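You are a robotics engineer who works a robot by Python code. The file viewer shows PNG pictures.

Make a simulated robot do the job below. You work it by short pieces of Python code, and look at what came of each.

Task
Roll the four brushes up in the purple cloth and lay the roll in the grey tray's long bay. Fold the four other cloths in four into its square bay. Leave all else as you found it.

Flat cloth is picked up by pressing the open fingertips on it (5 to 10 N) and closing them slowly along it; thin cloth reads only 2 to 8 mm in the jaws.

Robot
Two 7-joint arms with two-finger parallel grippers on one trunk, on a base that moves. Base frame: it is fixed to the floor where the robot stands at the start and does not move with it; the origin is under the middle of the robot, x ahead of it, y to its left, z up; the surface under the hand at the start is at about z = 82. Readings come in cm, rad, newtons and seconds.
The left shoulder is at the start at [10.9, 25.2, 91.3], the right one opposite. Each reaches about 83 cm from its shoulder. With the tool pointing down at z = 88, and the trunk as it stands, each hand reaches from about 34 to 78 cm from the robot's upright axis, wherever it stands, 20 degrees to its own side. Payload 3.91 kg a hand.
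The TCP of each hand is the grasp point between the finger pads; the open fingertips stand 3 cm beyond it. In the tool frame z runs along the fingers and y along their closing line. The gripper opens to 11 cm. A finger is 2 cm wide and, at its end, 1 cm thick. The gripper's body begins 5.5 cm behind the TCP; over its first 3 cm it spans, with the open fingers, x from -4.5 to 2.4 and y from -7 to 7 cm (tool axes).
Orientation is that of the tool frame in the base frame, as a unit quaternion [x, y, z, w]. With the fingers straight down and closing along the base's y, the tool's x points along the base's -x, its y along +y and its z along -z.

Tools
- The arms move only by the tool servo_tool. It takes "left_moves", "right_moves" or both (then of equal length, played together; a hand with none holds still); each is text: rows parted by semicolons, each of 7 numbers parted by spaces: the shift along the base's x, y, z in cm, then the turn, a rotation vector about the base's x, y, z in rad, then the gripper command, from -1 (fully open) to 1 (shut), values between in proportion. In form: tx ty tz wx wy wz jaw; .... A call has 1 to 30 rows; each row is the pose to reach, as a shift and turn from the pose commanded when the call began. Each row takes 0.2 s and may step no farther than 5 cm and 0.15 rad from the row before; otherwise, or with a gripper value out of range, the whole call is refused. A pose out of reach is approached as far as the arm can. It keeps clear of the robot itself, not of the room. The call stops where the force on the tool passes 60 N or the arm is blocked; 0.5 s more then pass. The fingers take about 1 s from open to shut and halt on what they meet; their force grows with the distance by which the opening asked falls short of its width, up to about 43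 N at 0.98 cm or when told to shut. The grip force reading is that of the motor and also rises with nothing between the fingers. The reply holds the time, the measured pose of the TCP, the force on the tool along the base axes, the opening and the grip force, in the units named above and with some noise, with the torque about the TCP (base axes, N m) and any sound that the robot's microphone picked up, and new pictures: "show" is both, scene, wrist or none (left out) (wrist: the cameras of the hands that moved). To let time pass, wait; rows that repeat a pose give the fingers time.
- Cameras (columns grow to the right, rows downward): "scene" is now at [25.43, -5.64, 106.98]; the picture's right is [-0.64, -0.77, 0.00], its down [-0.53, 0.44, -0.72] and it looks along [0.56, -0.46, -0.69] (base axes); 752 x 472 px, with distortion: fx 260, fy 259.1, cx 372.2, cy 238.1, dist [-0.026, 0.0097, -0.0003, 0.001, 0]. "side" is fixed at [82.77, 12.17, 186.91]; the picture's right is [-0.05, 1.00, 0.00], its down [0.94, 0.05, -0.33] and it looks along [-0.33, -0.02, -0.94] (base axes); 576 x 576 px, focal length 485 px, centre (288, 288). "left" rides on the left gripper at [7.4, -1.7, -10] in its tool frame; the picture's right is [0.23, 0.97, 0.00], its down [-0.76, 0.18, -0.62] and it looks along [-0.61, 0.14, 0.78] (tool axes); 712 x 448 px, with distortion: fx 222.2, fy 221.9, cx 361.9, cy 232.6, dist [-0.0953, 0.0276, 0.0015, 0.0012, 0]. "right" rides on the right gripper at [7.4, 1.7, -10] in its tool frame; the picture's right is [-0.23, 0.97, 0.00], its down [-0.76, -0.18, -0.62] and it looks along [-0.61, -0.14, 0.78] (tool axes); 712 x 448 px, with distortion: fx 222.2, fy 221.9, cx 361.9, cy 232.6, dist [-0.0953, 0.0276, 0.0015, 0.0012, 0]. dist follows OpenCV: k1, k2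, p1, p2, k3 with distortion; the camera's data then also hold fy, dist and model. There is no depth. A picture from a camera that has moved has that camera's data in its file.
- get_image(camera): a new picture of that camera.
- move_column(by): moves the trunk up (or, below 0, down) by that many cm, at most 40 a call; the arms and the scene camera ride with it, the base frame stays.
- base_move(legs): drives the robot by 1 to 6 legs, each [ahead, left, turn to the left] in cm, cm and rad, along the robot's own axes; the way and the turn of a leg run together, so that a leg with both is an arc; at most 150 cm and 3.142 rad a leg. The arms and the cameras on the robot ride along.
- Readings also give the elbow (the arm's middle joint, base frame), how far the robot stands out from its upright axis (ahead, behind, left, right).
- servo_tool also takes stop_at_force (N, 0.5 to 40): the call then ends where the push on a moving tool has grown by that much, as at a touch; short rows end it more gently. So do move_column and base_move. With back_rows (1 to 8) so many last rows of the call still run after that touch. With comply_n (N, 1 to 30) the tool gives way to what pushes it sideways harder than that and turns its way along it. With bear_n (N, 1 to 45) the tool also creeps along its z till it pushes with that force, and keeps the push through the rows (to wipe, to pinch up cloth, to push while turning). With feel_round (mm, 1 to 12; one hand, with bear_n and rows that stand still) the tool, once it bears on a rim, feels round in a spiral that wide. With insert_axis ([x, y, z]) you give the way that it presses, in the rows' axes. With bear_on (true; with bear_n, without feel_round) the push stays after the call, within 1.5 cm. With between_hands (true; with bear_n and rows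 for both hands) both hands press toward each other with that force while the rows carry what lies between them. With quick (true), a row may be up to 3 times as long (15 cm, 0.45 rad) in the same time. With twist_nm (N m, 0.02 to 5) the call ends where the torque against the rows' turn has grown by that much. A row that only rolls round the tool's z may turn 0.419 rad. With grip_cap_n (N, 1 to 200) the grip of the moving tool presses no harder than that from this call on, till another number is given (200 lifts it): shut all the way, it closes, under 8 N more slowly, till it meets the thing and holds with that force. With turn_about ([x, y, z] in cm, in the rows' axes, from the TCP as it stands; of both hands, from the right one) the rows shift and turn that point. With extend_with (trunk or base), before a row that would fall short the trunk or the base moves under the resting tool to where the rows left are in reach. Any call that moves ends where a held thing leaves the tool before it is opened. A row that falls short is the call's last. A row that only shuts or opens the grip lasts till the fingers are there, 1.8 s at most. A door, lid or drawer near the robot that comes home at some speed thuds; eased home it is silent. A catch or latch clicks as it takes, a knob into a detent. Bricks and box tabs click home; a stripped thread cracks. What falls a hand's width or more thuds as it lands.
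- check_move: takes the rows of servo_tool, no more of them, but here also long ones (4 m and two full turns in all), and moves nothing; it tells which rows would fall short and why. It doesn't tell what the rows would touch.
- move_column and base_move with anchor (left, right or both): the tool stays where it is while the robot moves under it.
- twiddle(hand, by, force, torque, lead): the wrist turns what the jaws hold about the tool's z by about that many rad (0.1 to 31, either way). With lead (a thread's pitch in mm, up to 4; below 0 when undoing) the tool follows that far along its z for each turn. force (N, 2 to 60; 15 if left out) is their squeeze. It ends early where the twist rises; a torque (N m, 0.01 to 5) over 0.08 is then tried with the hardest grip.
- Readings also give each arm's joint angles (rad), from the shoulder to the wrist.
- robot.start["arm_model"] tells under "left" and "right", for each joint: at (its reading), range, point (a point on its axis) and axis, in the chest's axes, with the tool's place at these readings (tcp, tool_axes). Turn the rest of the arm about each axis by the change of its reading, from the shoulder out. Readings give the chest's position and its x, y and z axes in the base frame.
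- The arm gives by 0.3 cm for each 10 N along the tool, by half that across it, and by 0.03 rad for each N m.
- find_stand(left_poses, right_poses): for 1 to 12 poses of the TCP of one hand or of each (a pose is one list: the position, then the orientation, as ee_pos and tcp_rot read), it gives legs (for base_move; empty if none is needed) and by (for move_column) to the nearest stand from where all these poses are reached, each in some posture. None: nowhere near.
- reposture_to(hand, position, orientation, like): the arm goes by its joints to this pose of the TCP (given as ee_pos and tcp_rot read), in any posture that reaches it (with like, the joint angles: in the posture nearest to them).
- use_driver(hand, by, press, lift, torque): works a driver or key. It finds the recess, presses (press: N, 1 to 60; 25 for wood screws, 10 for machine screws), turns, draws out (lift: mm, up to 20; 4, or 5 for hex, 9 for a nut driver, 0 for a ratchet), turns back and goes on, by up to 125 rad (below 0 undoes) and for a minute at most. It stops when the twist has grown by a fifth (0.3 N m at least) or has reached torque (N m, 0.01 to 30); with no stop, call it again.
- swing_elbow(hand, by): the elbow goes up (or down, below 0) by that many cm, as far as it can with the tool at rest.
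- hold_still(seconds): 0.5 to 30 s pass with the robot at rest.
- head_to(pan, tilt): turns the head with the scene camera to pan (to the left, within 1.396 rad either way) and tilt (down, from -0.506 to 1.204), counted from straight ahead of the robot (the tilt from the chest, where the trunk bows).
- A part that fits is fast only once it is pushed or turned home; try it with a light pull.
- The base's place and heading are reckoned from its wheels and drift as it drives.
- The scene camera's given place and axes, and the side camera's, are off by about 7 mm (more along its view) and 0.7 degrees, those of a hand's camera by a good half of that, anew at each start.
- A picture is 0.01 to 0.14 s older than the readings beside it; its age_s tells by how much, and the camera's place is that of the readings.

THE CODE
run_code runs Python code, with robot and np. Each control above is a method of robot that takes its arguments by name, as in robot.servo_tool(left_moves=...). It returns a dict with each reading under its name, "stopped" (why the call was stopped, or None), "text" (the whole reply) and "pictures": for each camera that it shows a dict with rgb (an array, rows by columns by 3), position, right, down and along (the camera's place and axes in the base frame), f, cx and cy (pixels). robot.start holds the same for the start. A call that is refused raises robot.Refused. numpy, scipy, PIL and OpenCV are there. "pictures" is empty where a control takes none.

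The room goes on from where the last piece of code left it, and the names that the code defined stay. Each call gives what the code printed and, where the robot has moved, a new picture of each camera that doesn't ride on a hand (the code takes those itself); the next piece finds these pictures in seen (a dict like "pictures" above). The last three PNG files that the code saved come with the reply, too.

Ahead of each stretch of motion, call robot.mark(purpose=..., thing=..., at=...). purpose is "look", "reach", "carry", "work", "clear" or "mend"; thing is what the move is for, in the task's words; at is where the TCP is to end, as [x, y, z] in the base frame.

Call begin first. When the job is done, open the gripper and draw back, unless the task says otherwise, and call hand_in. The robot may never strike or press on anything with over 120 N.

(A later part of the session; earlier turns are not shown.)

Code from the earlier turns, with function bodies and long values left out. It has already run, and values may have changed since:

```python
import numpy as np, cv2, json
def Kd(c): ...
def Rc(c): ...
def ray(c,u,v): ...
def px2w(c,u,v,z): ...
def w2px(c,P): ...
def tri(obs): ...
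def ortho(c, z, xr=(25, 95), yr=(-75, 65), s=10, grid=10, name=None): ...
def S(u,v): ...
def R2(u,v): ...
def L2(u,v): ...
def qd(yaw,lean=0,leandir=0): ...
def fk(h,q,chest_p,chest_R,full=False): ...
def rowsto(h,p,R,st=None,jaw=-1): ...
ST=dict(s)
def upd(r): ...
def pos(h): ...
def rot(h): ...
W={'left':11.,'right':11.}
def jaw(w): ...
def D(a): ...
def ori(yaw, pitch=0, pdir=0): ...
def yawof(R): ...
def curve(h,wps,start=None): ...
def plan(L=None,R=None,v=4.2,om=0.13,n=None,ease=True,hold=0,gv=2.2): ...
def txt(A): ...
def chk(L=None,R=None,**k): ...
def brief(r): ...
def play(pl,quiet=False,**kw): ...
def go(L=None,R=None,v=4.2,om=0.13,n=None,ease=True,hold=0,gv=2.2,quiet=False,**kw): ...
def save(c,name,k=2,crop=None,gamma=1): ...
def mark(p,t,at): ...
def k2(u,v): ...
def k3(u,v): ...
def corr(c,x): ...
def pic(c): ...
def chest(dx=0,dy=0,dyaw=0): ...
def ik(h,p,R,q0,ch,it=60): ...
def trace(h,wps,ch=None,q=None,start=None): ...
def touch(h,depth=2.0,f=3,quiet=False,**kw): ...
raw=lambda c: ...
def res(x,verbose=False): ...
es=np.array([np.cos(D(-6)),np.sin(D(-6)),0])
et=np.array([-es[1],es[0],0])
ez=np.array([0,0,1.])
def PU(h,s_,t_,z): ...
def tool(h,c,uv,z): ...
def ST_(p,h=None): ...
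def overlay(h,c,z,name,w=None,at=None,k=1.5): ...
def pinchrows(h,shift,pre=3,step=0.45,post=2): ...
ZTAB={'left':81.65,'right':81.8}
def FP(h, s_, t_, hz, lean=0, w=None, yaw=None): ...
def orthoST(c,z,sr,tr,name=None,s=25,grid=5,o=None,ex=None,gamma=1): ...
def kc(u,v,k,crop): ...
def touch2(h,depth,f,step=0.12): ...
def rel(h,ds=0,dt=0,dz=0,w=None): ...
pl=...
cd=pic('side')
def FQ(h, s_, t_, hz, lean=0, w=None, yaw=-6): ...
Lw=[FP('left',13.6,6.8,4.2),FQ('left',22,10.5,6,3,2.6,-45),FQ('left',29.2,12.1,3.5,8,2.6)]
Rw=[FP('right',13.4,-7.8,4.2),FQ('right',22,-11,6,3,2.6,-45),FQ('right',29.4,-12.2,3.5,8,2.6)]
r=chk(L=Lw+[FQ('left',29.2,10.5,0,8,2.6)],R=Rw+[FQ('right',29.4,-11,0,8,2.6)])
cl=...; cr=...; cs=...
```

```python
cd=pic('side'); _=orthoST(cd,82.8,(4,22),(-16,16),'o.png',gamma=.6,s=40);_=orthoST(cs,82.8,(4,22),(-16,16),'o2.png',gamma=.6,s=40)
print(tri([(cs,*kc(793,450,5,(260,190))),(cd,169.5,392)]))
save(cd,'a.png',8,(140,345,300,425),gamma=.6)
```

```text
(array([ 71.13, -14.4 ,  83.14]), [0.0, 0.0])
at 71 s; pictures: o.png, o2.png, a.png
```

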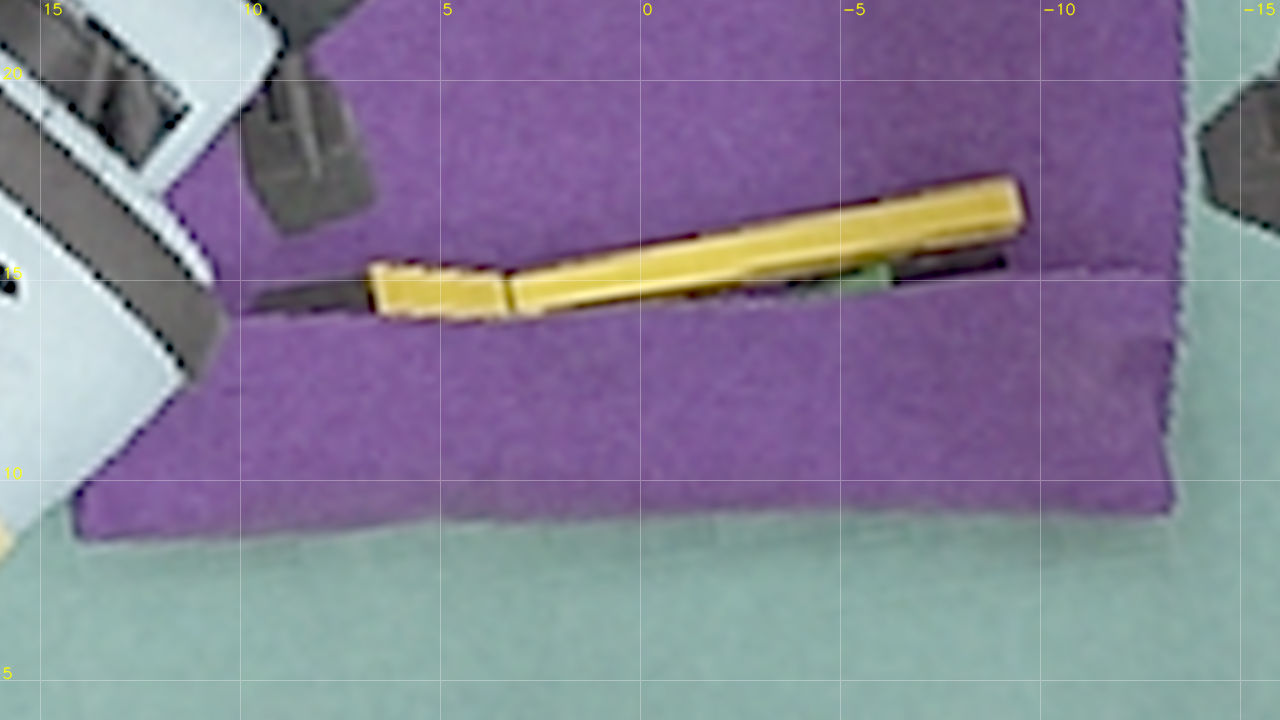

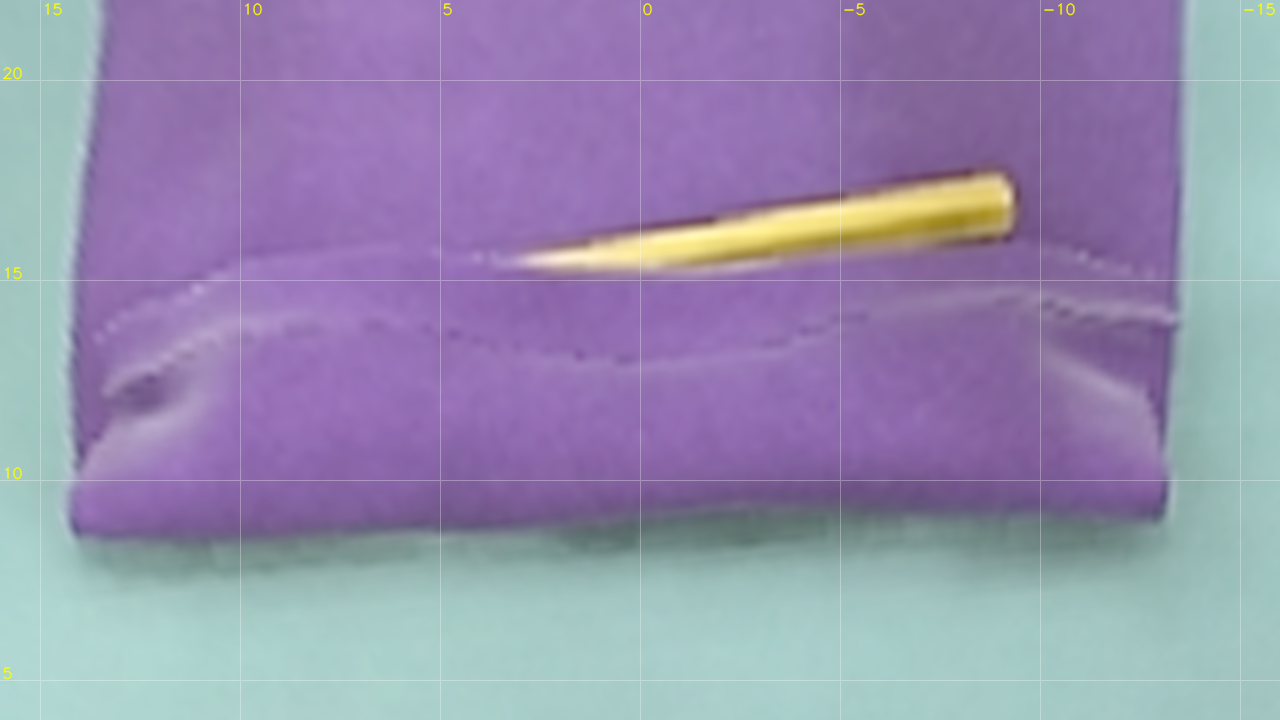

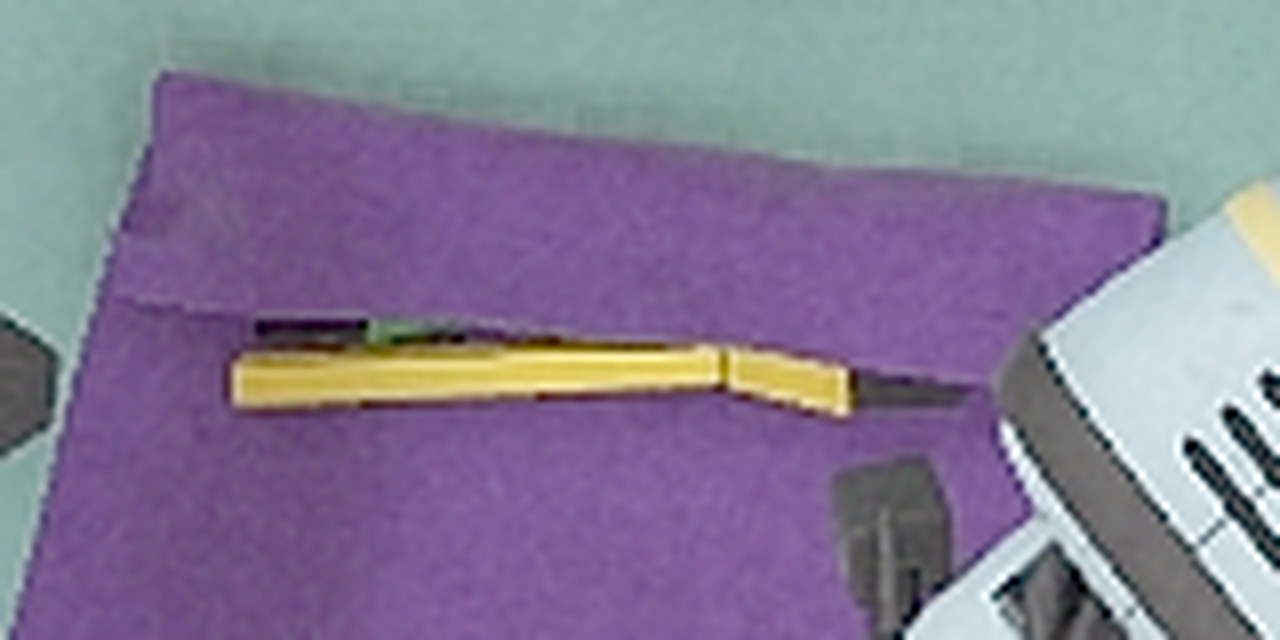

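```python
Rw=[FP('right',24,-9,4,0,2.0,yaw=-60),FP('right',20.1,-7.3,2.2,2.5,2.0),FP('right',20.1,-7.3,0.6,2.5,2.0)]
r=chk(R=Rw)
mark('mend','yellow brush',Rw[-1][0]); go(R=Rw,v=3,quiet=True)
r=touch('right',1.2,f=3)
cr=pic('right'); save(cr,'r0.png',1.5)
ty=rot('right').apply([0,1,0]); print(ty)
rows=np.array([np.r_[-ty*(w-2)/2+[0,0,-.06],0,0,0,w] for w in(2.0,2.5,3.0,3.5,4.0,4.5,5.0,5.0)])
play({'right':rows})
cr,cs,cd=pic('right'),pic('scene'),pic('side'); save(cr,'r.png',1.5);save(cs,'s.png',5,(260,190,500,350))
```

```text
14 rows: every row is in reach
t=75.4 stopped=stopped in row 4 (right hand): the force on the tool changed by as much as was asked; the commanded pose now lies on the row's line, as far along as the tool got
  L p=[85.26  5.69 88.12] yaw=-6.2 F=[0.2 0.1 0. ] w=2.43 g=0.0 q=[ 2.21  0.27 -1.84  1.13  1.68 -1.29  0.74] el=[ 60.  26. 112.]
  R p=[ 74.37 -13.35  84.9 ] yaw=-95.8 F=[0.2 0.1 0.1] w=1.82 g=0.0 q=[ 2.19  0.35 -1.85  1.49 -1.43  1.34 -0.36] el=[ 59. -39. 111.]
  right joints allow a turn about the tool's z of: [3.665, -2.618]
  stopped in row 4 (right hand): the force on the tool changed by as much as was asked; the commanded pose now lies on the row's line, as far along as the tool got
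[ 0.99 -0.1  -0.04]
t=77.0 stopped=None
  L p=[85.27  5.68 88.12] yaw=-6.2 F=[0. 0. 0.] w=2.43 g=0.1 q=[ 2.21  0.27 -1.84  1.13  1.68 -1.29  0.74] el=[ 60.  26. 112.]
  R p=[ 72.87 -13.21  84.92] yaw=-95.8 F=[0.4 0.1 0.2] w=5.02 g=0.4 q=[ 2.2   0.37 -1.86  1.56 -1.44  1.33 -0.3 ] el=[ 59. -40. 111.]
  right joints allow a turn about the tool's z of: [3.316, -2.618]
at 77 s; pictures: scene, side, r0.png, r.png, s.png
```

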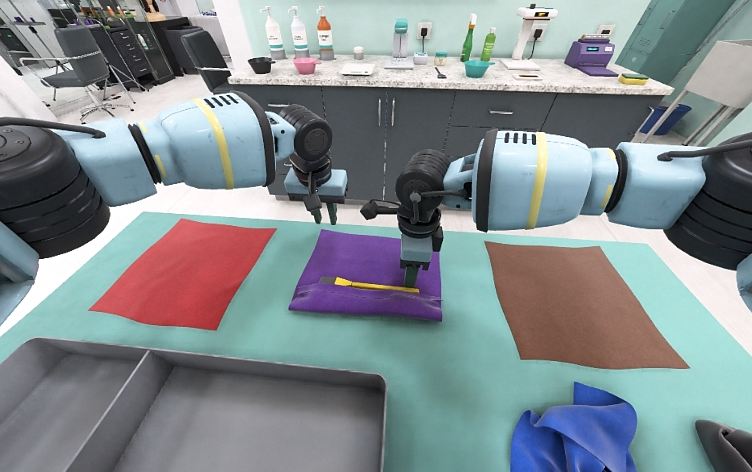

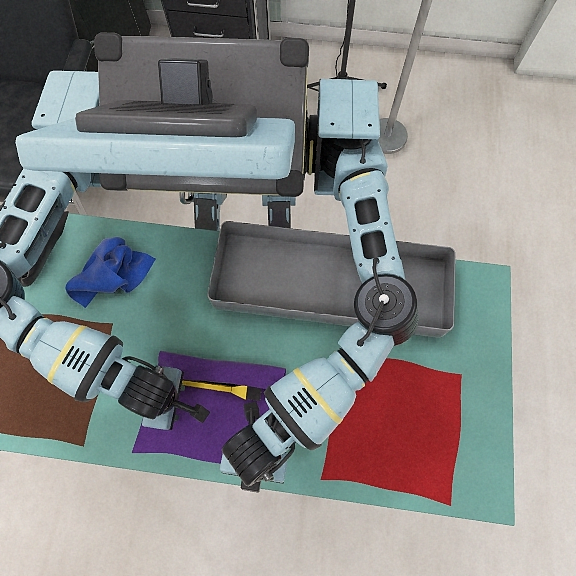

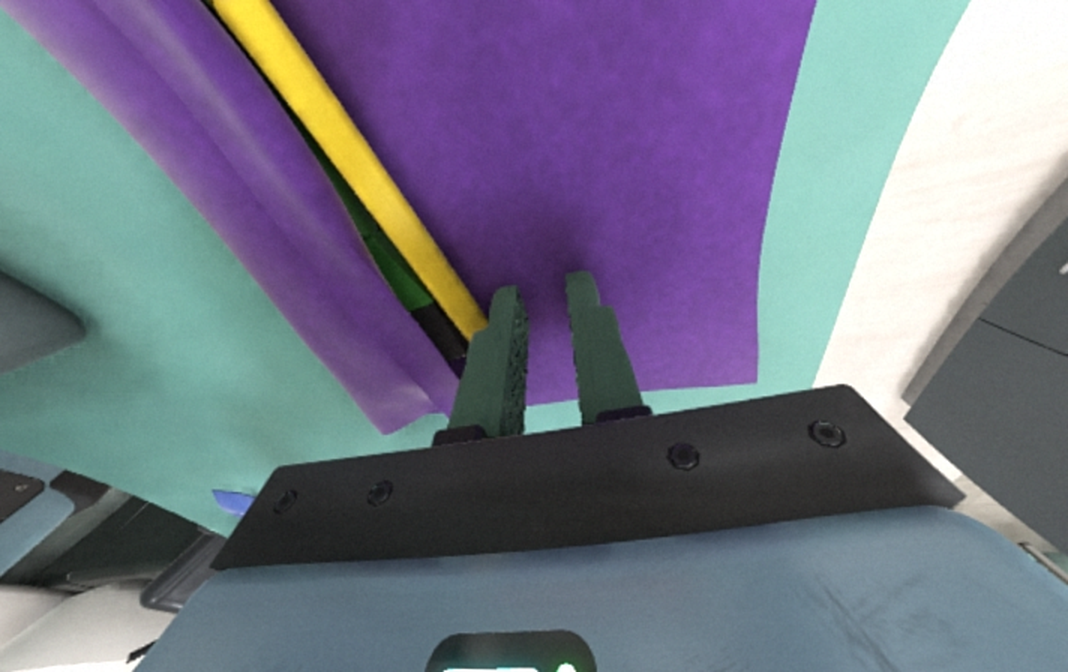

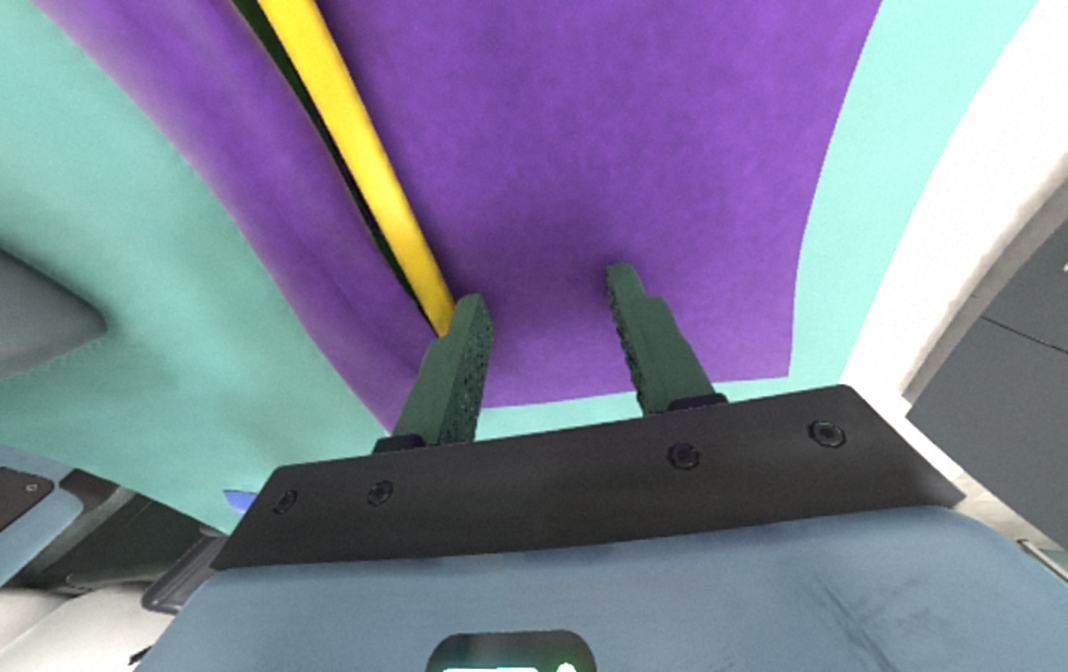

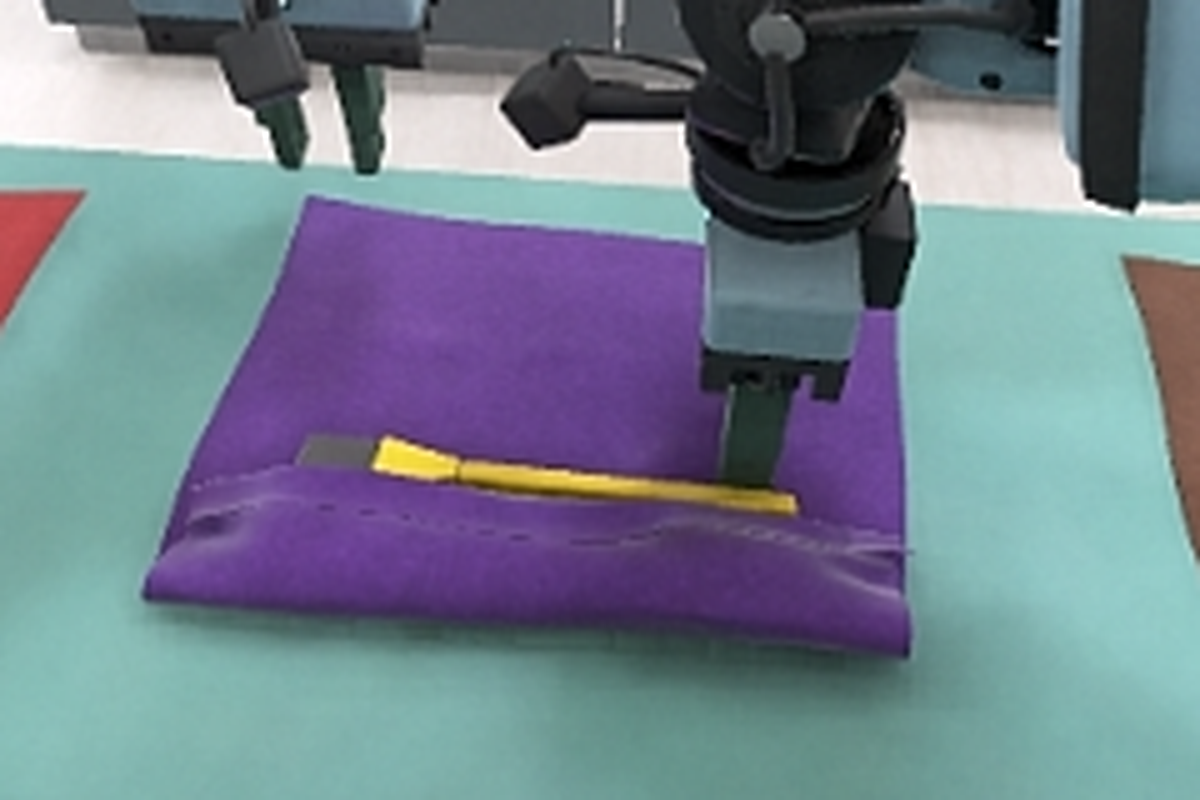

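```python
_=orthoST(cd,82.8,(4,22),(-16,16),'o.png',gamma=.6,s=40);_=orthoST(cs,82.8,(4,22),(-16,16),'o2.png',gamma=.6,s=40)
save(pic('right'),'r.png',3,(100,0,460,300),gamma=.8)
```

```text
at 77 s; pictures: o.png, o2.png, r.png
```

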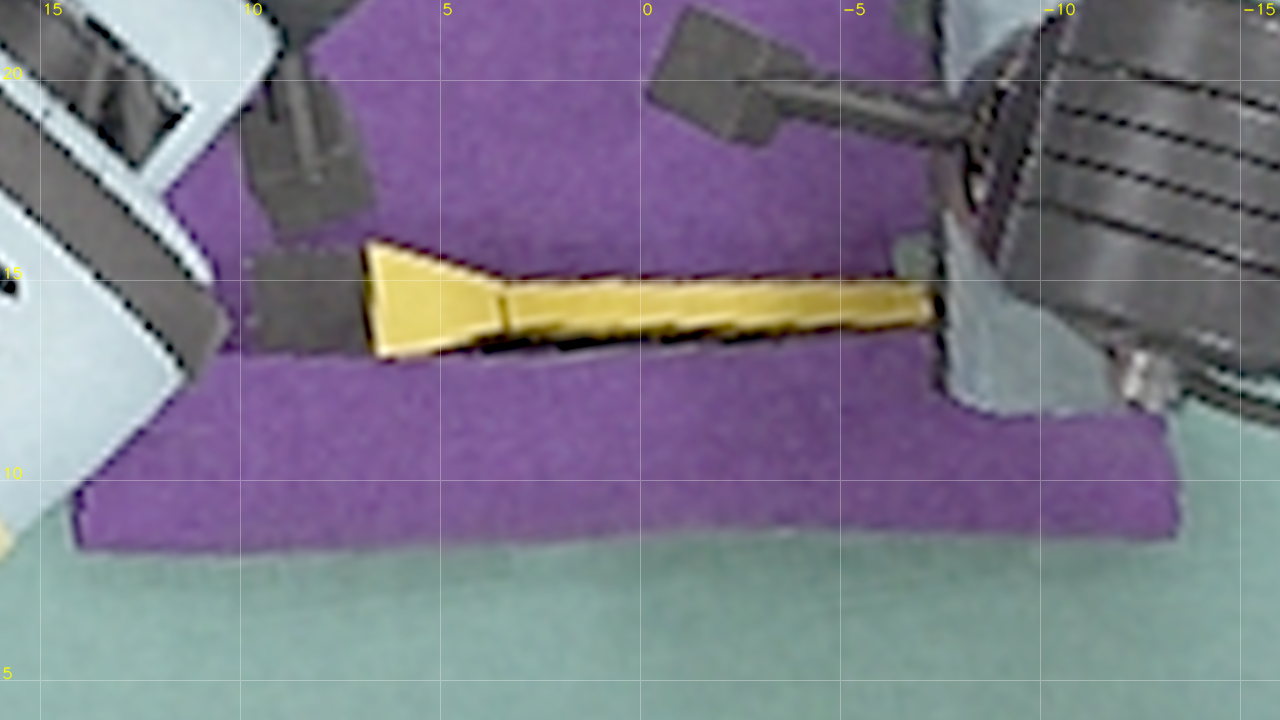

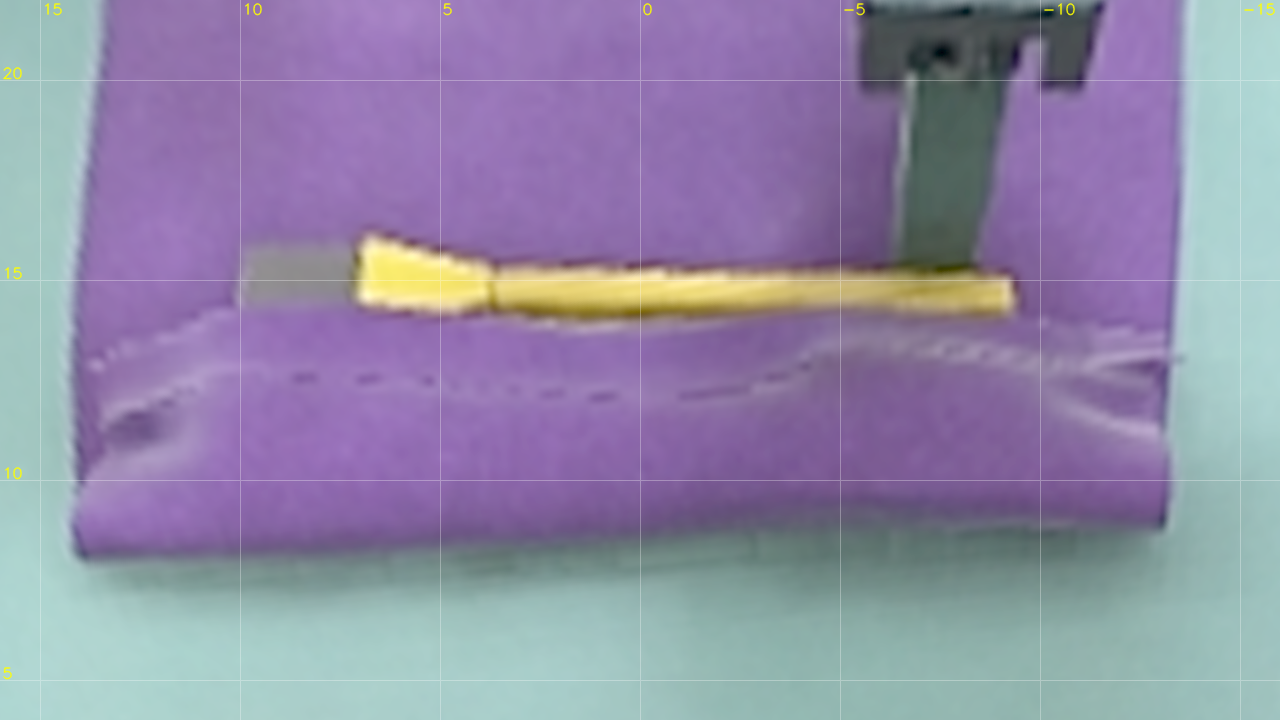

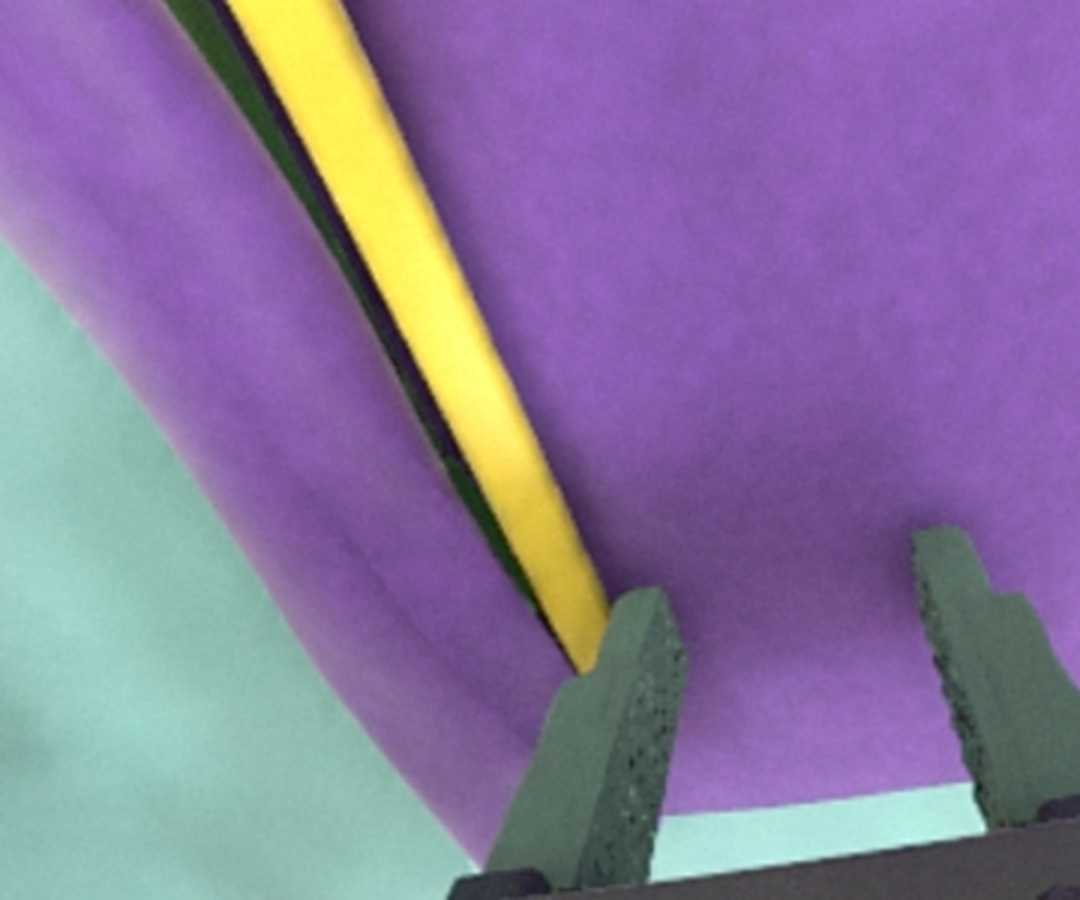

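```python
Lw=[FP('left',24,10,4,0,2.0,yaw=-60),FP('left',18.9,7.8,2.2,2.5,2.0),FP('left',18.9,7.8,0.6,2.5,2.0)]
r=chk(L=Lw)
mark('mend','brushes',Lw[-1][0]); go(L=Lw,v=3,quiet=True)
r=touch('left',1.2,f=3,quiet=True)
ty=rot('left').apply([0,1,0]); tr=rot('right').apply([0,1,0])
wl=[2.0,2.5,3.0,3.5,4.0,4.5,5.0,5.4,5.4]; wr=[5,5,5,5,5.4,5.8,6.2,6.2,6.2]
play({'left':np.array([np.r_[-ty*(w-2)/2+[0,0,-.08],0,0,0,w] for w in wl]),'right':np.array([np.r_[-tr*(w-5)/2+[0,0,-.06],0,0,0,w] for w in wr])})
cl,cr,cs,cd=pic('left'),pic('right'),pic('scene'),pic('side'); save(cr,'r.png',3,(100,0,460,300),gamma=.8);save(cl,'l.png',3,(100,0,460,300),gamma=.6);_=orthoST(cs,82.8,(2,22),(-16,16),'o2.png',gamma=.6,s=40)
```

```text
14 rows: every row is in reach
t=84.0 stopped=None
  L p=[73.46  2.7  84.89] yaw=-95.8 F=[ 0.9 -0.3  2.5] w=5.36 g=0.6 q=[ 2.15  0.36 -1.8   1.53  1.66 -1.38 -0.52] el=[ 59.  29. 110.]
  R p=[ 72.27 -13.2   84.92] yaw=-95.8 F=[0.2 0.2 0.2] w=6.23 g=0.1 q=[ 2.2   0.38 -1.86  1.59 -1.45  1.33 -0.28] el=[ 59. -40. 111.]
  left joints allow a turn about the tool's z of: [2.443, -3.491]
  right joints allow a turn about the tool's z of: [3.316, -2.618]
at 84 s; pictures: scene, side, r.png, l.png, o2.png
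```

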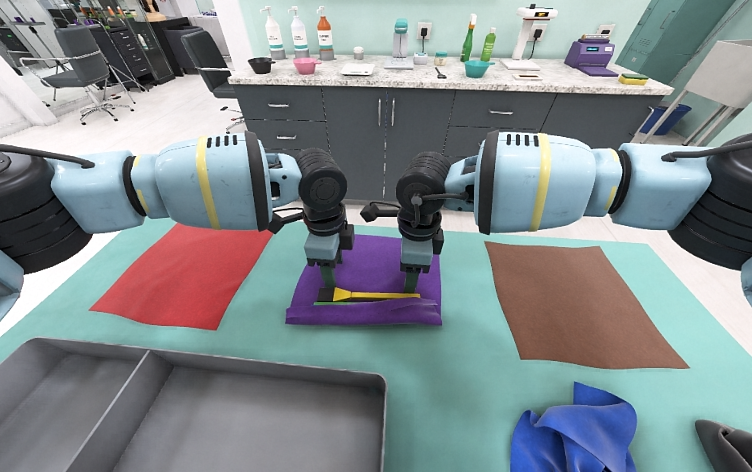

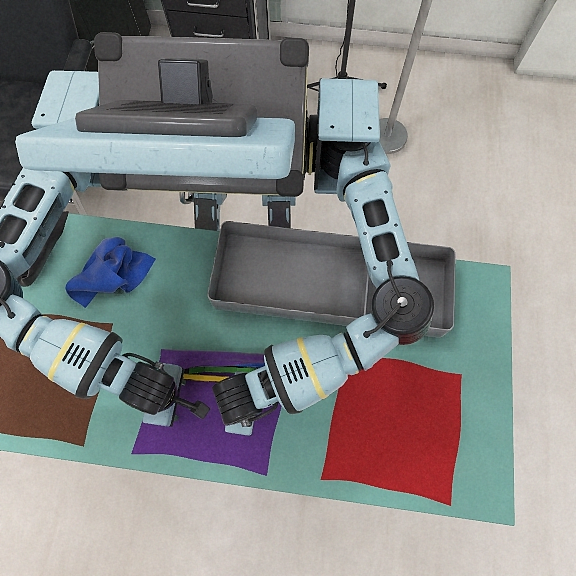

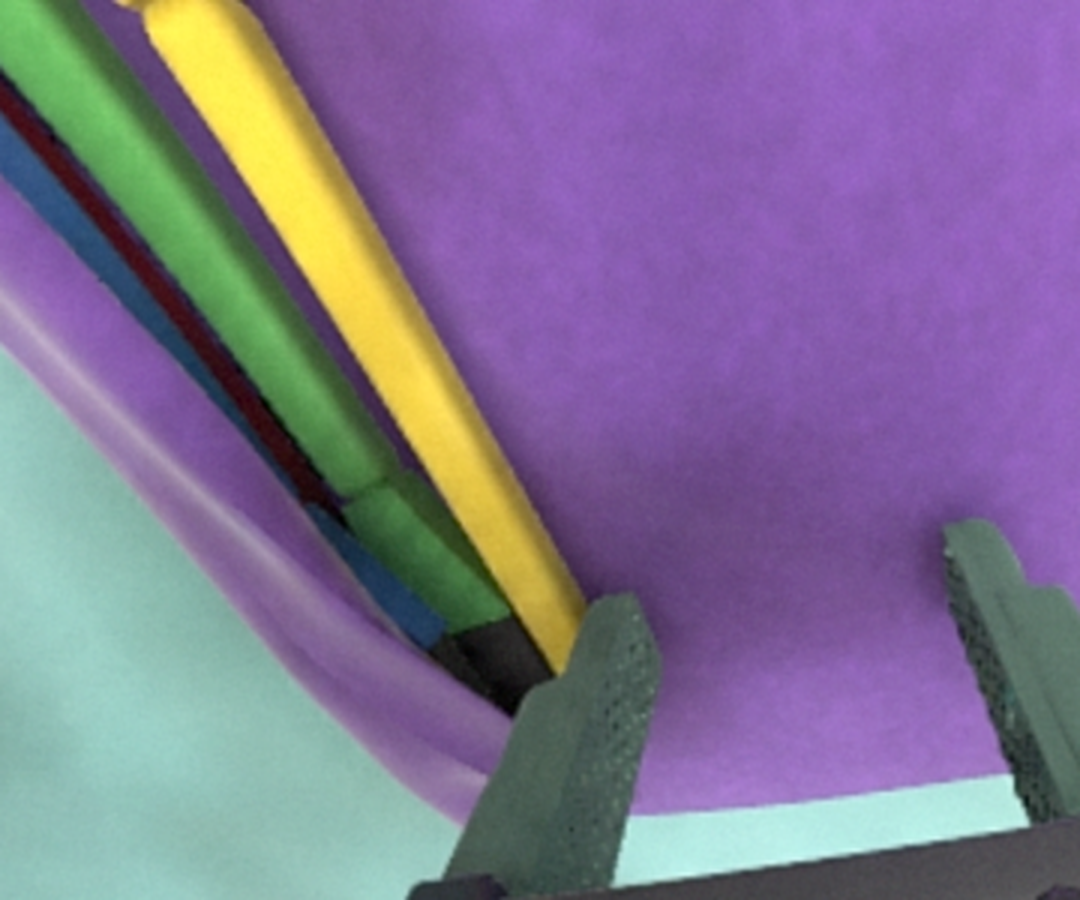

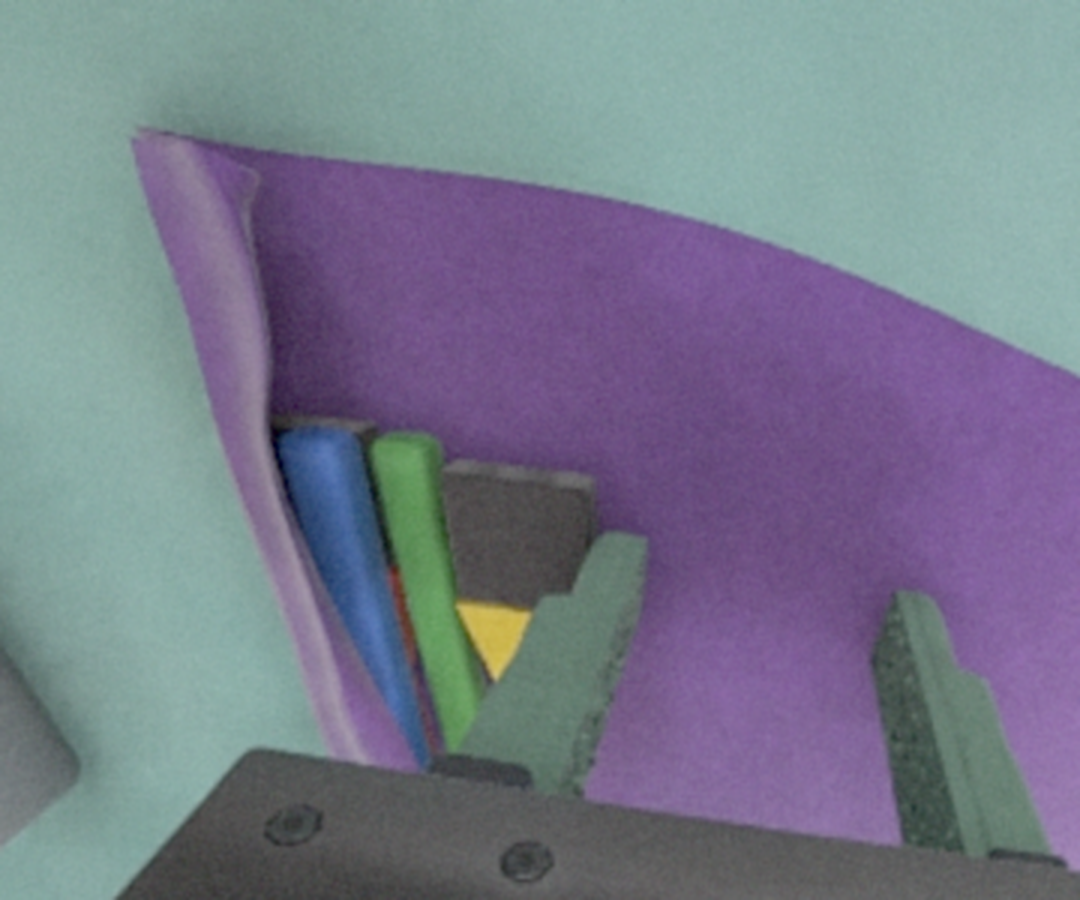

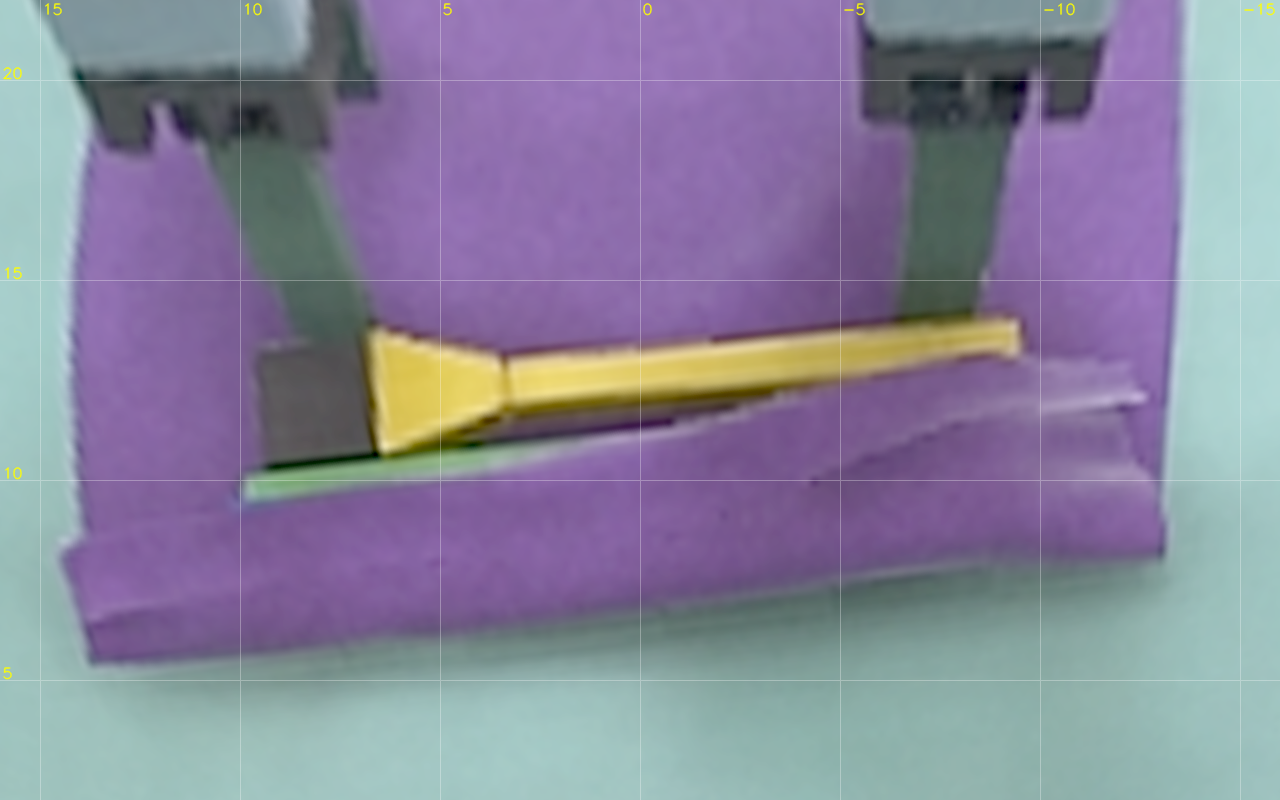

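```python
Lw=[FP('left',17.3,7.7,2.2,0,4.5),FP('left',13.2,1.1,3.0,0,2.0,yaw=-91.5)]
Rw=[FP('right',18.5,-7.5,2.5,0,5),FQ('right',28.5,-13.5,4.5,8,2.4)]
r=chk(L=Lw,R=Rw)
mark('mend','yellow brush',Lw[-1][0]); go(L=Lw,R=Rw,v=3)
cl,cs,cd=pic('left'),pic('scene'),pic('side'); overlay('left',cl,82.75,'l.png',k=2.5);_=orthoST(cl,82.75,(4,18),(-6,14),'o2.png',gamma=.6,s=50,grid=1)
```

```text
15 rows: every row is in reach
t=87.5 stopped=None
  L p=[68.6  -3.62 87.54] yaw=-91.8 F=[0.3 0.5 0.2] w=2.17 g=0.1 q=[ 2.2   0.25 -1.77  1.65  1.66 -1.39 -0.22] el=[ 60.  26. 112.]
  R p=[ 81.43 -20.34  89.2 ] yaw=-5.7 F=[-0.2 -0.3  0. ] w=2.51 g=0.1 q=[ 2.23  0.46 -1.81  1.41 -1.55  1.34 -2.09] el=[ 58. -43. 112.]
  left joints allow a turn about the tool's z of: [2.793, -3.665]
  right joints allow a turn about the tool's z of: [5.061, -0.873]
at 87 s; pictures: scene, side, l.png, o2.png
```

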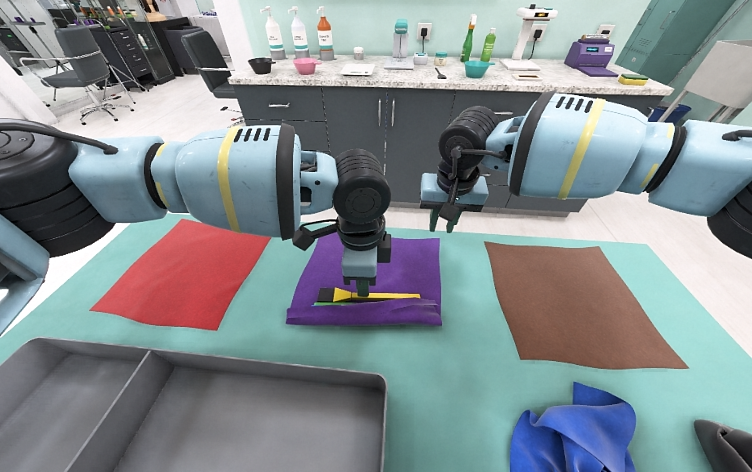

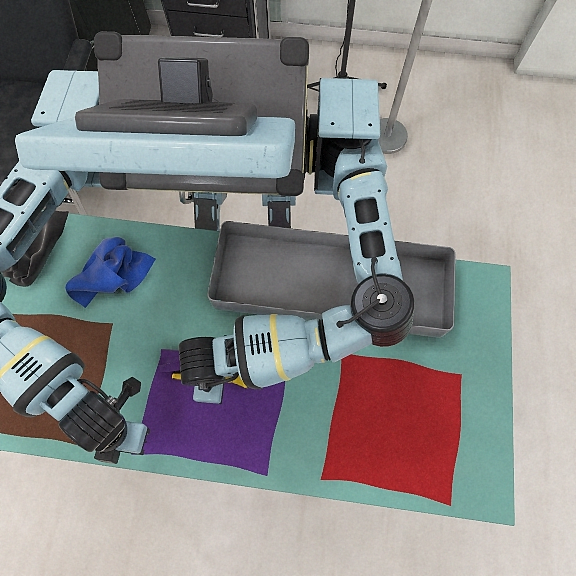

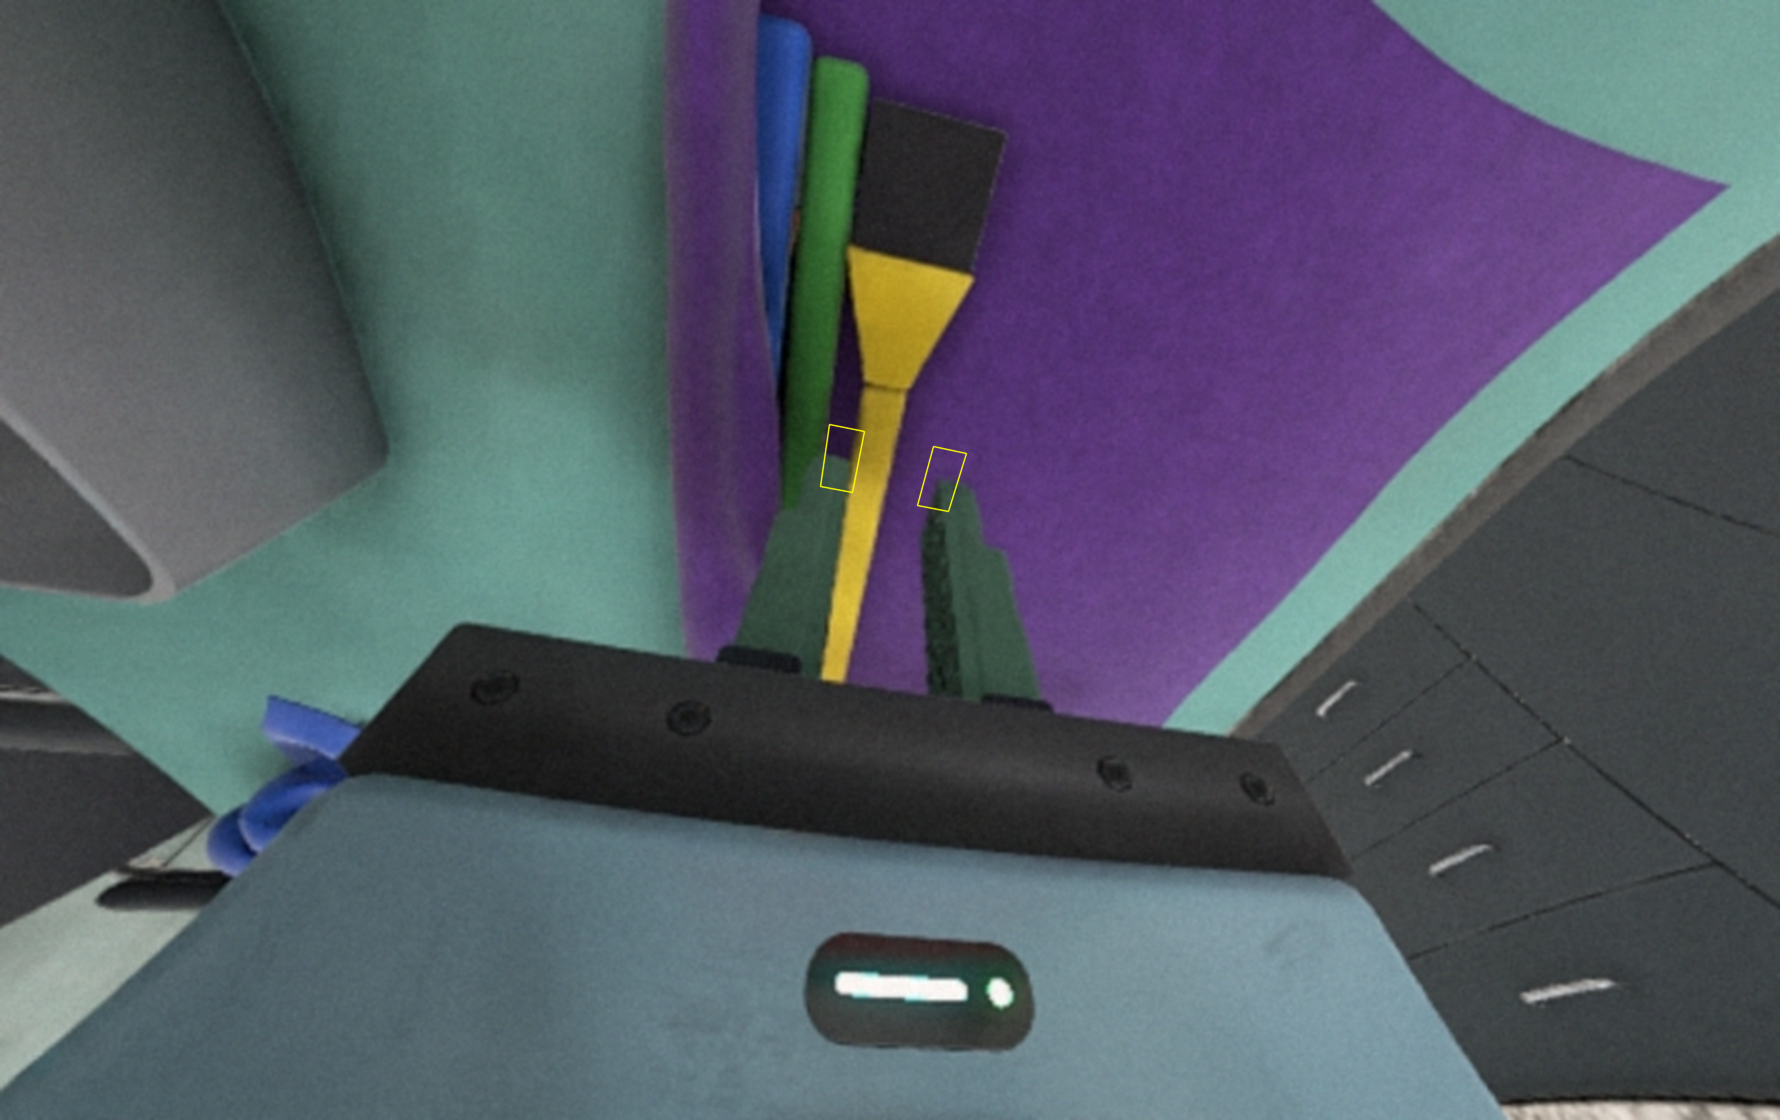

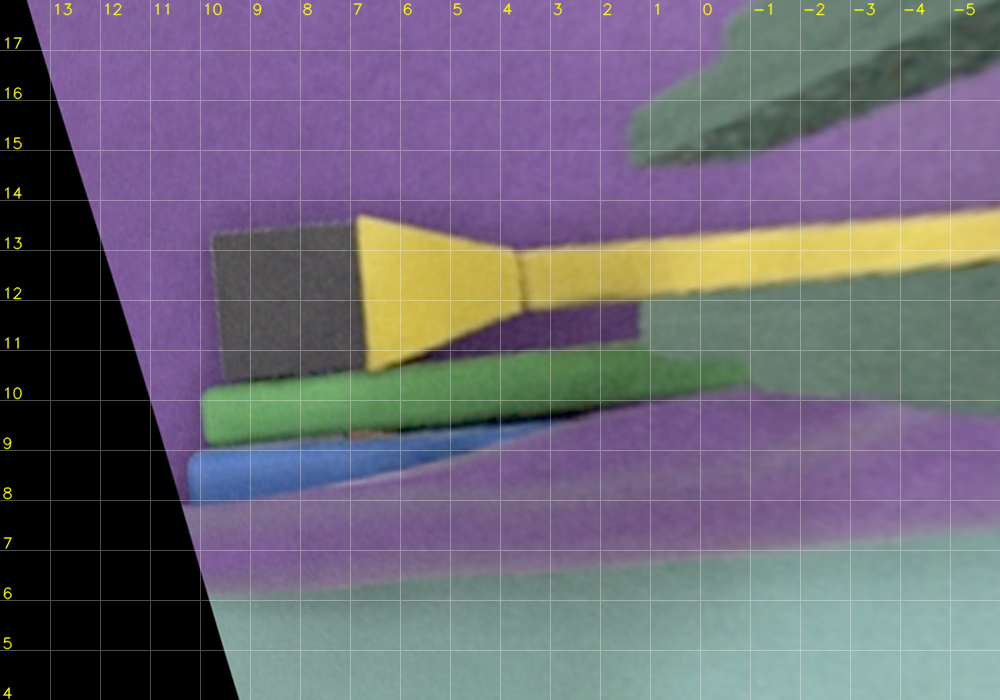

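```python
def down_to(h,p,f=4,R=None,step=0.45):
    pl=plan(**{h[0].upper():[(p,R,None)]},v=step,ease=False); return play(pl,quiet=True,stop_at_force=f)
def shut(h,**k): return go(**{h[0].upper():[(None,None,0)]},n=2,ease=False,hold=2,quiet=True,**k)
p=pos('left')-0.12*es
r=down_to('left',[p[0],p[1],85.05]); print(r['stopped'],pos('left'),ST['left_wrist_force'])
if not r['stopped']:
    shut('left'); print(ST['left_grip_width'])
    mark('carry','yellow brush',FP('left',19.5,1.1,.4)[0])
    go(L=[(pos('left')+[0,0,1.6]+.3*es,None,None),FP('left',18.8,1.2,1.8),FP('left',19.5,1.2,.42)],v=2.5)
    pYe=pos('left').copy()
    go(L=[(None,None,2.17)],n=2,ease=False,hold=1,quiet=True)
    mark('mend','green brush',FP('left',11.2,-.7,.4)[0])
    go(L=[(pYe+[0,0,2],None,None),FP('left',13,-.4,3.2,yaw=-92.5),FP('left',11.35,-.7,3.0,yaw=-91.5)],v=3)
    cl=pic('left'); overlay('left',cl,82.75,'l.png',k=2,w=ST['left_grip_width']);_=orthoST(cl,82.75,(4,22),(-6,14),'o2.png',gamma=.6,s=50,grid=1)
```

```text
stopped in row 6 (left hand): the force on the tool changed by as much as was asked; the commanded pose now lies on the row's line, as far along as the tool got [68.61 -3.65 85.73] [0.5, 0.2, 0.7]
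at 89 s; pictures: scene, side
```

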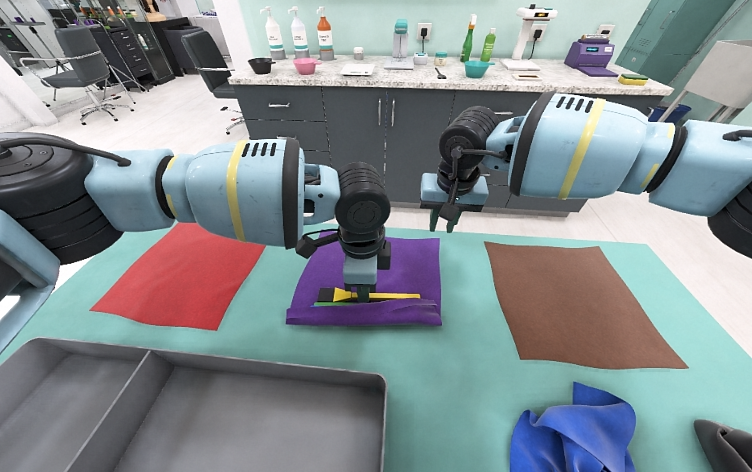

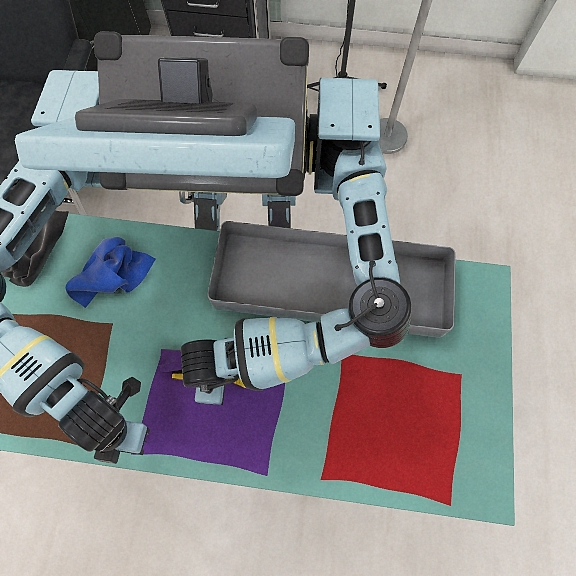

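```python
cl=pic('left'); save(cl,'l.png',7,(290,110,430,240),gamma=.6); print(ST['left_torque'],ST_(pos('left'),'left'))
_=orthoST(cl,82.75,(8,17),(-4,8),'o2.png',gamma=.6,s=80,grid=1)
```

```text
[-0.03, 0.04, 0.0] [13.17  1.03 85.73]
at 89 s; pictures: l.png, o2.png
```

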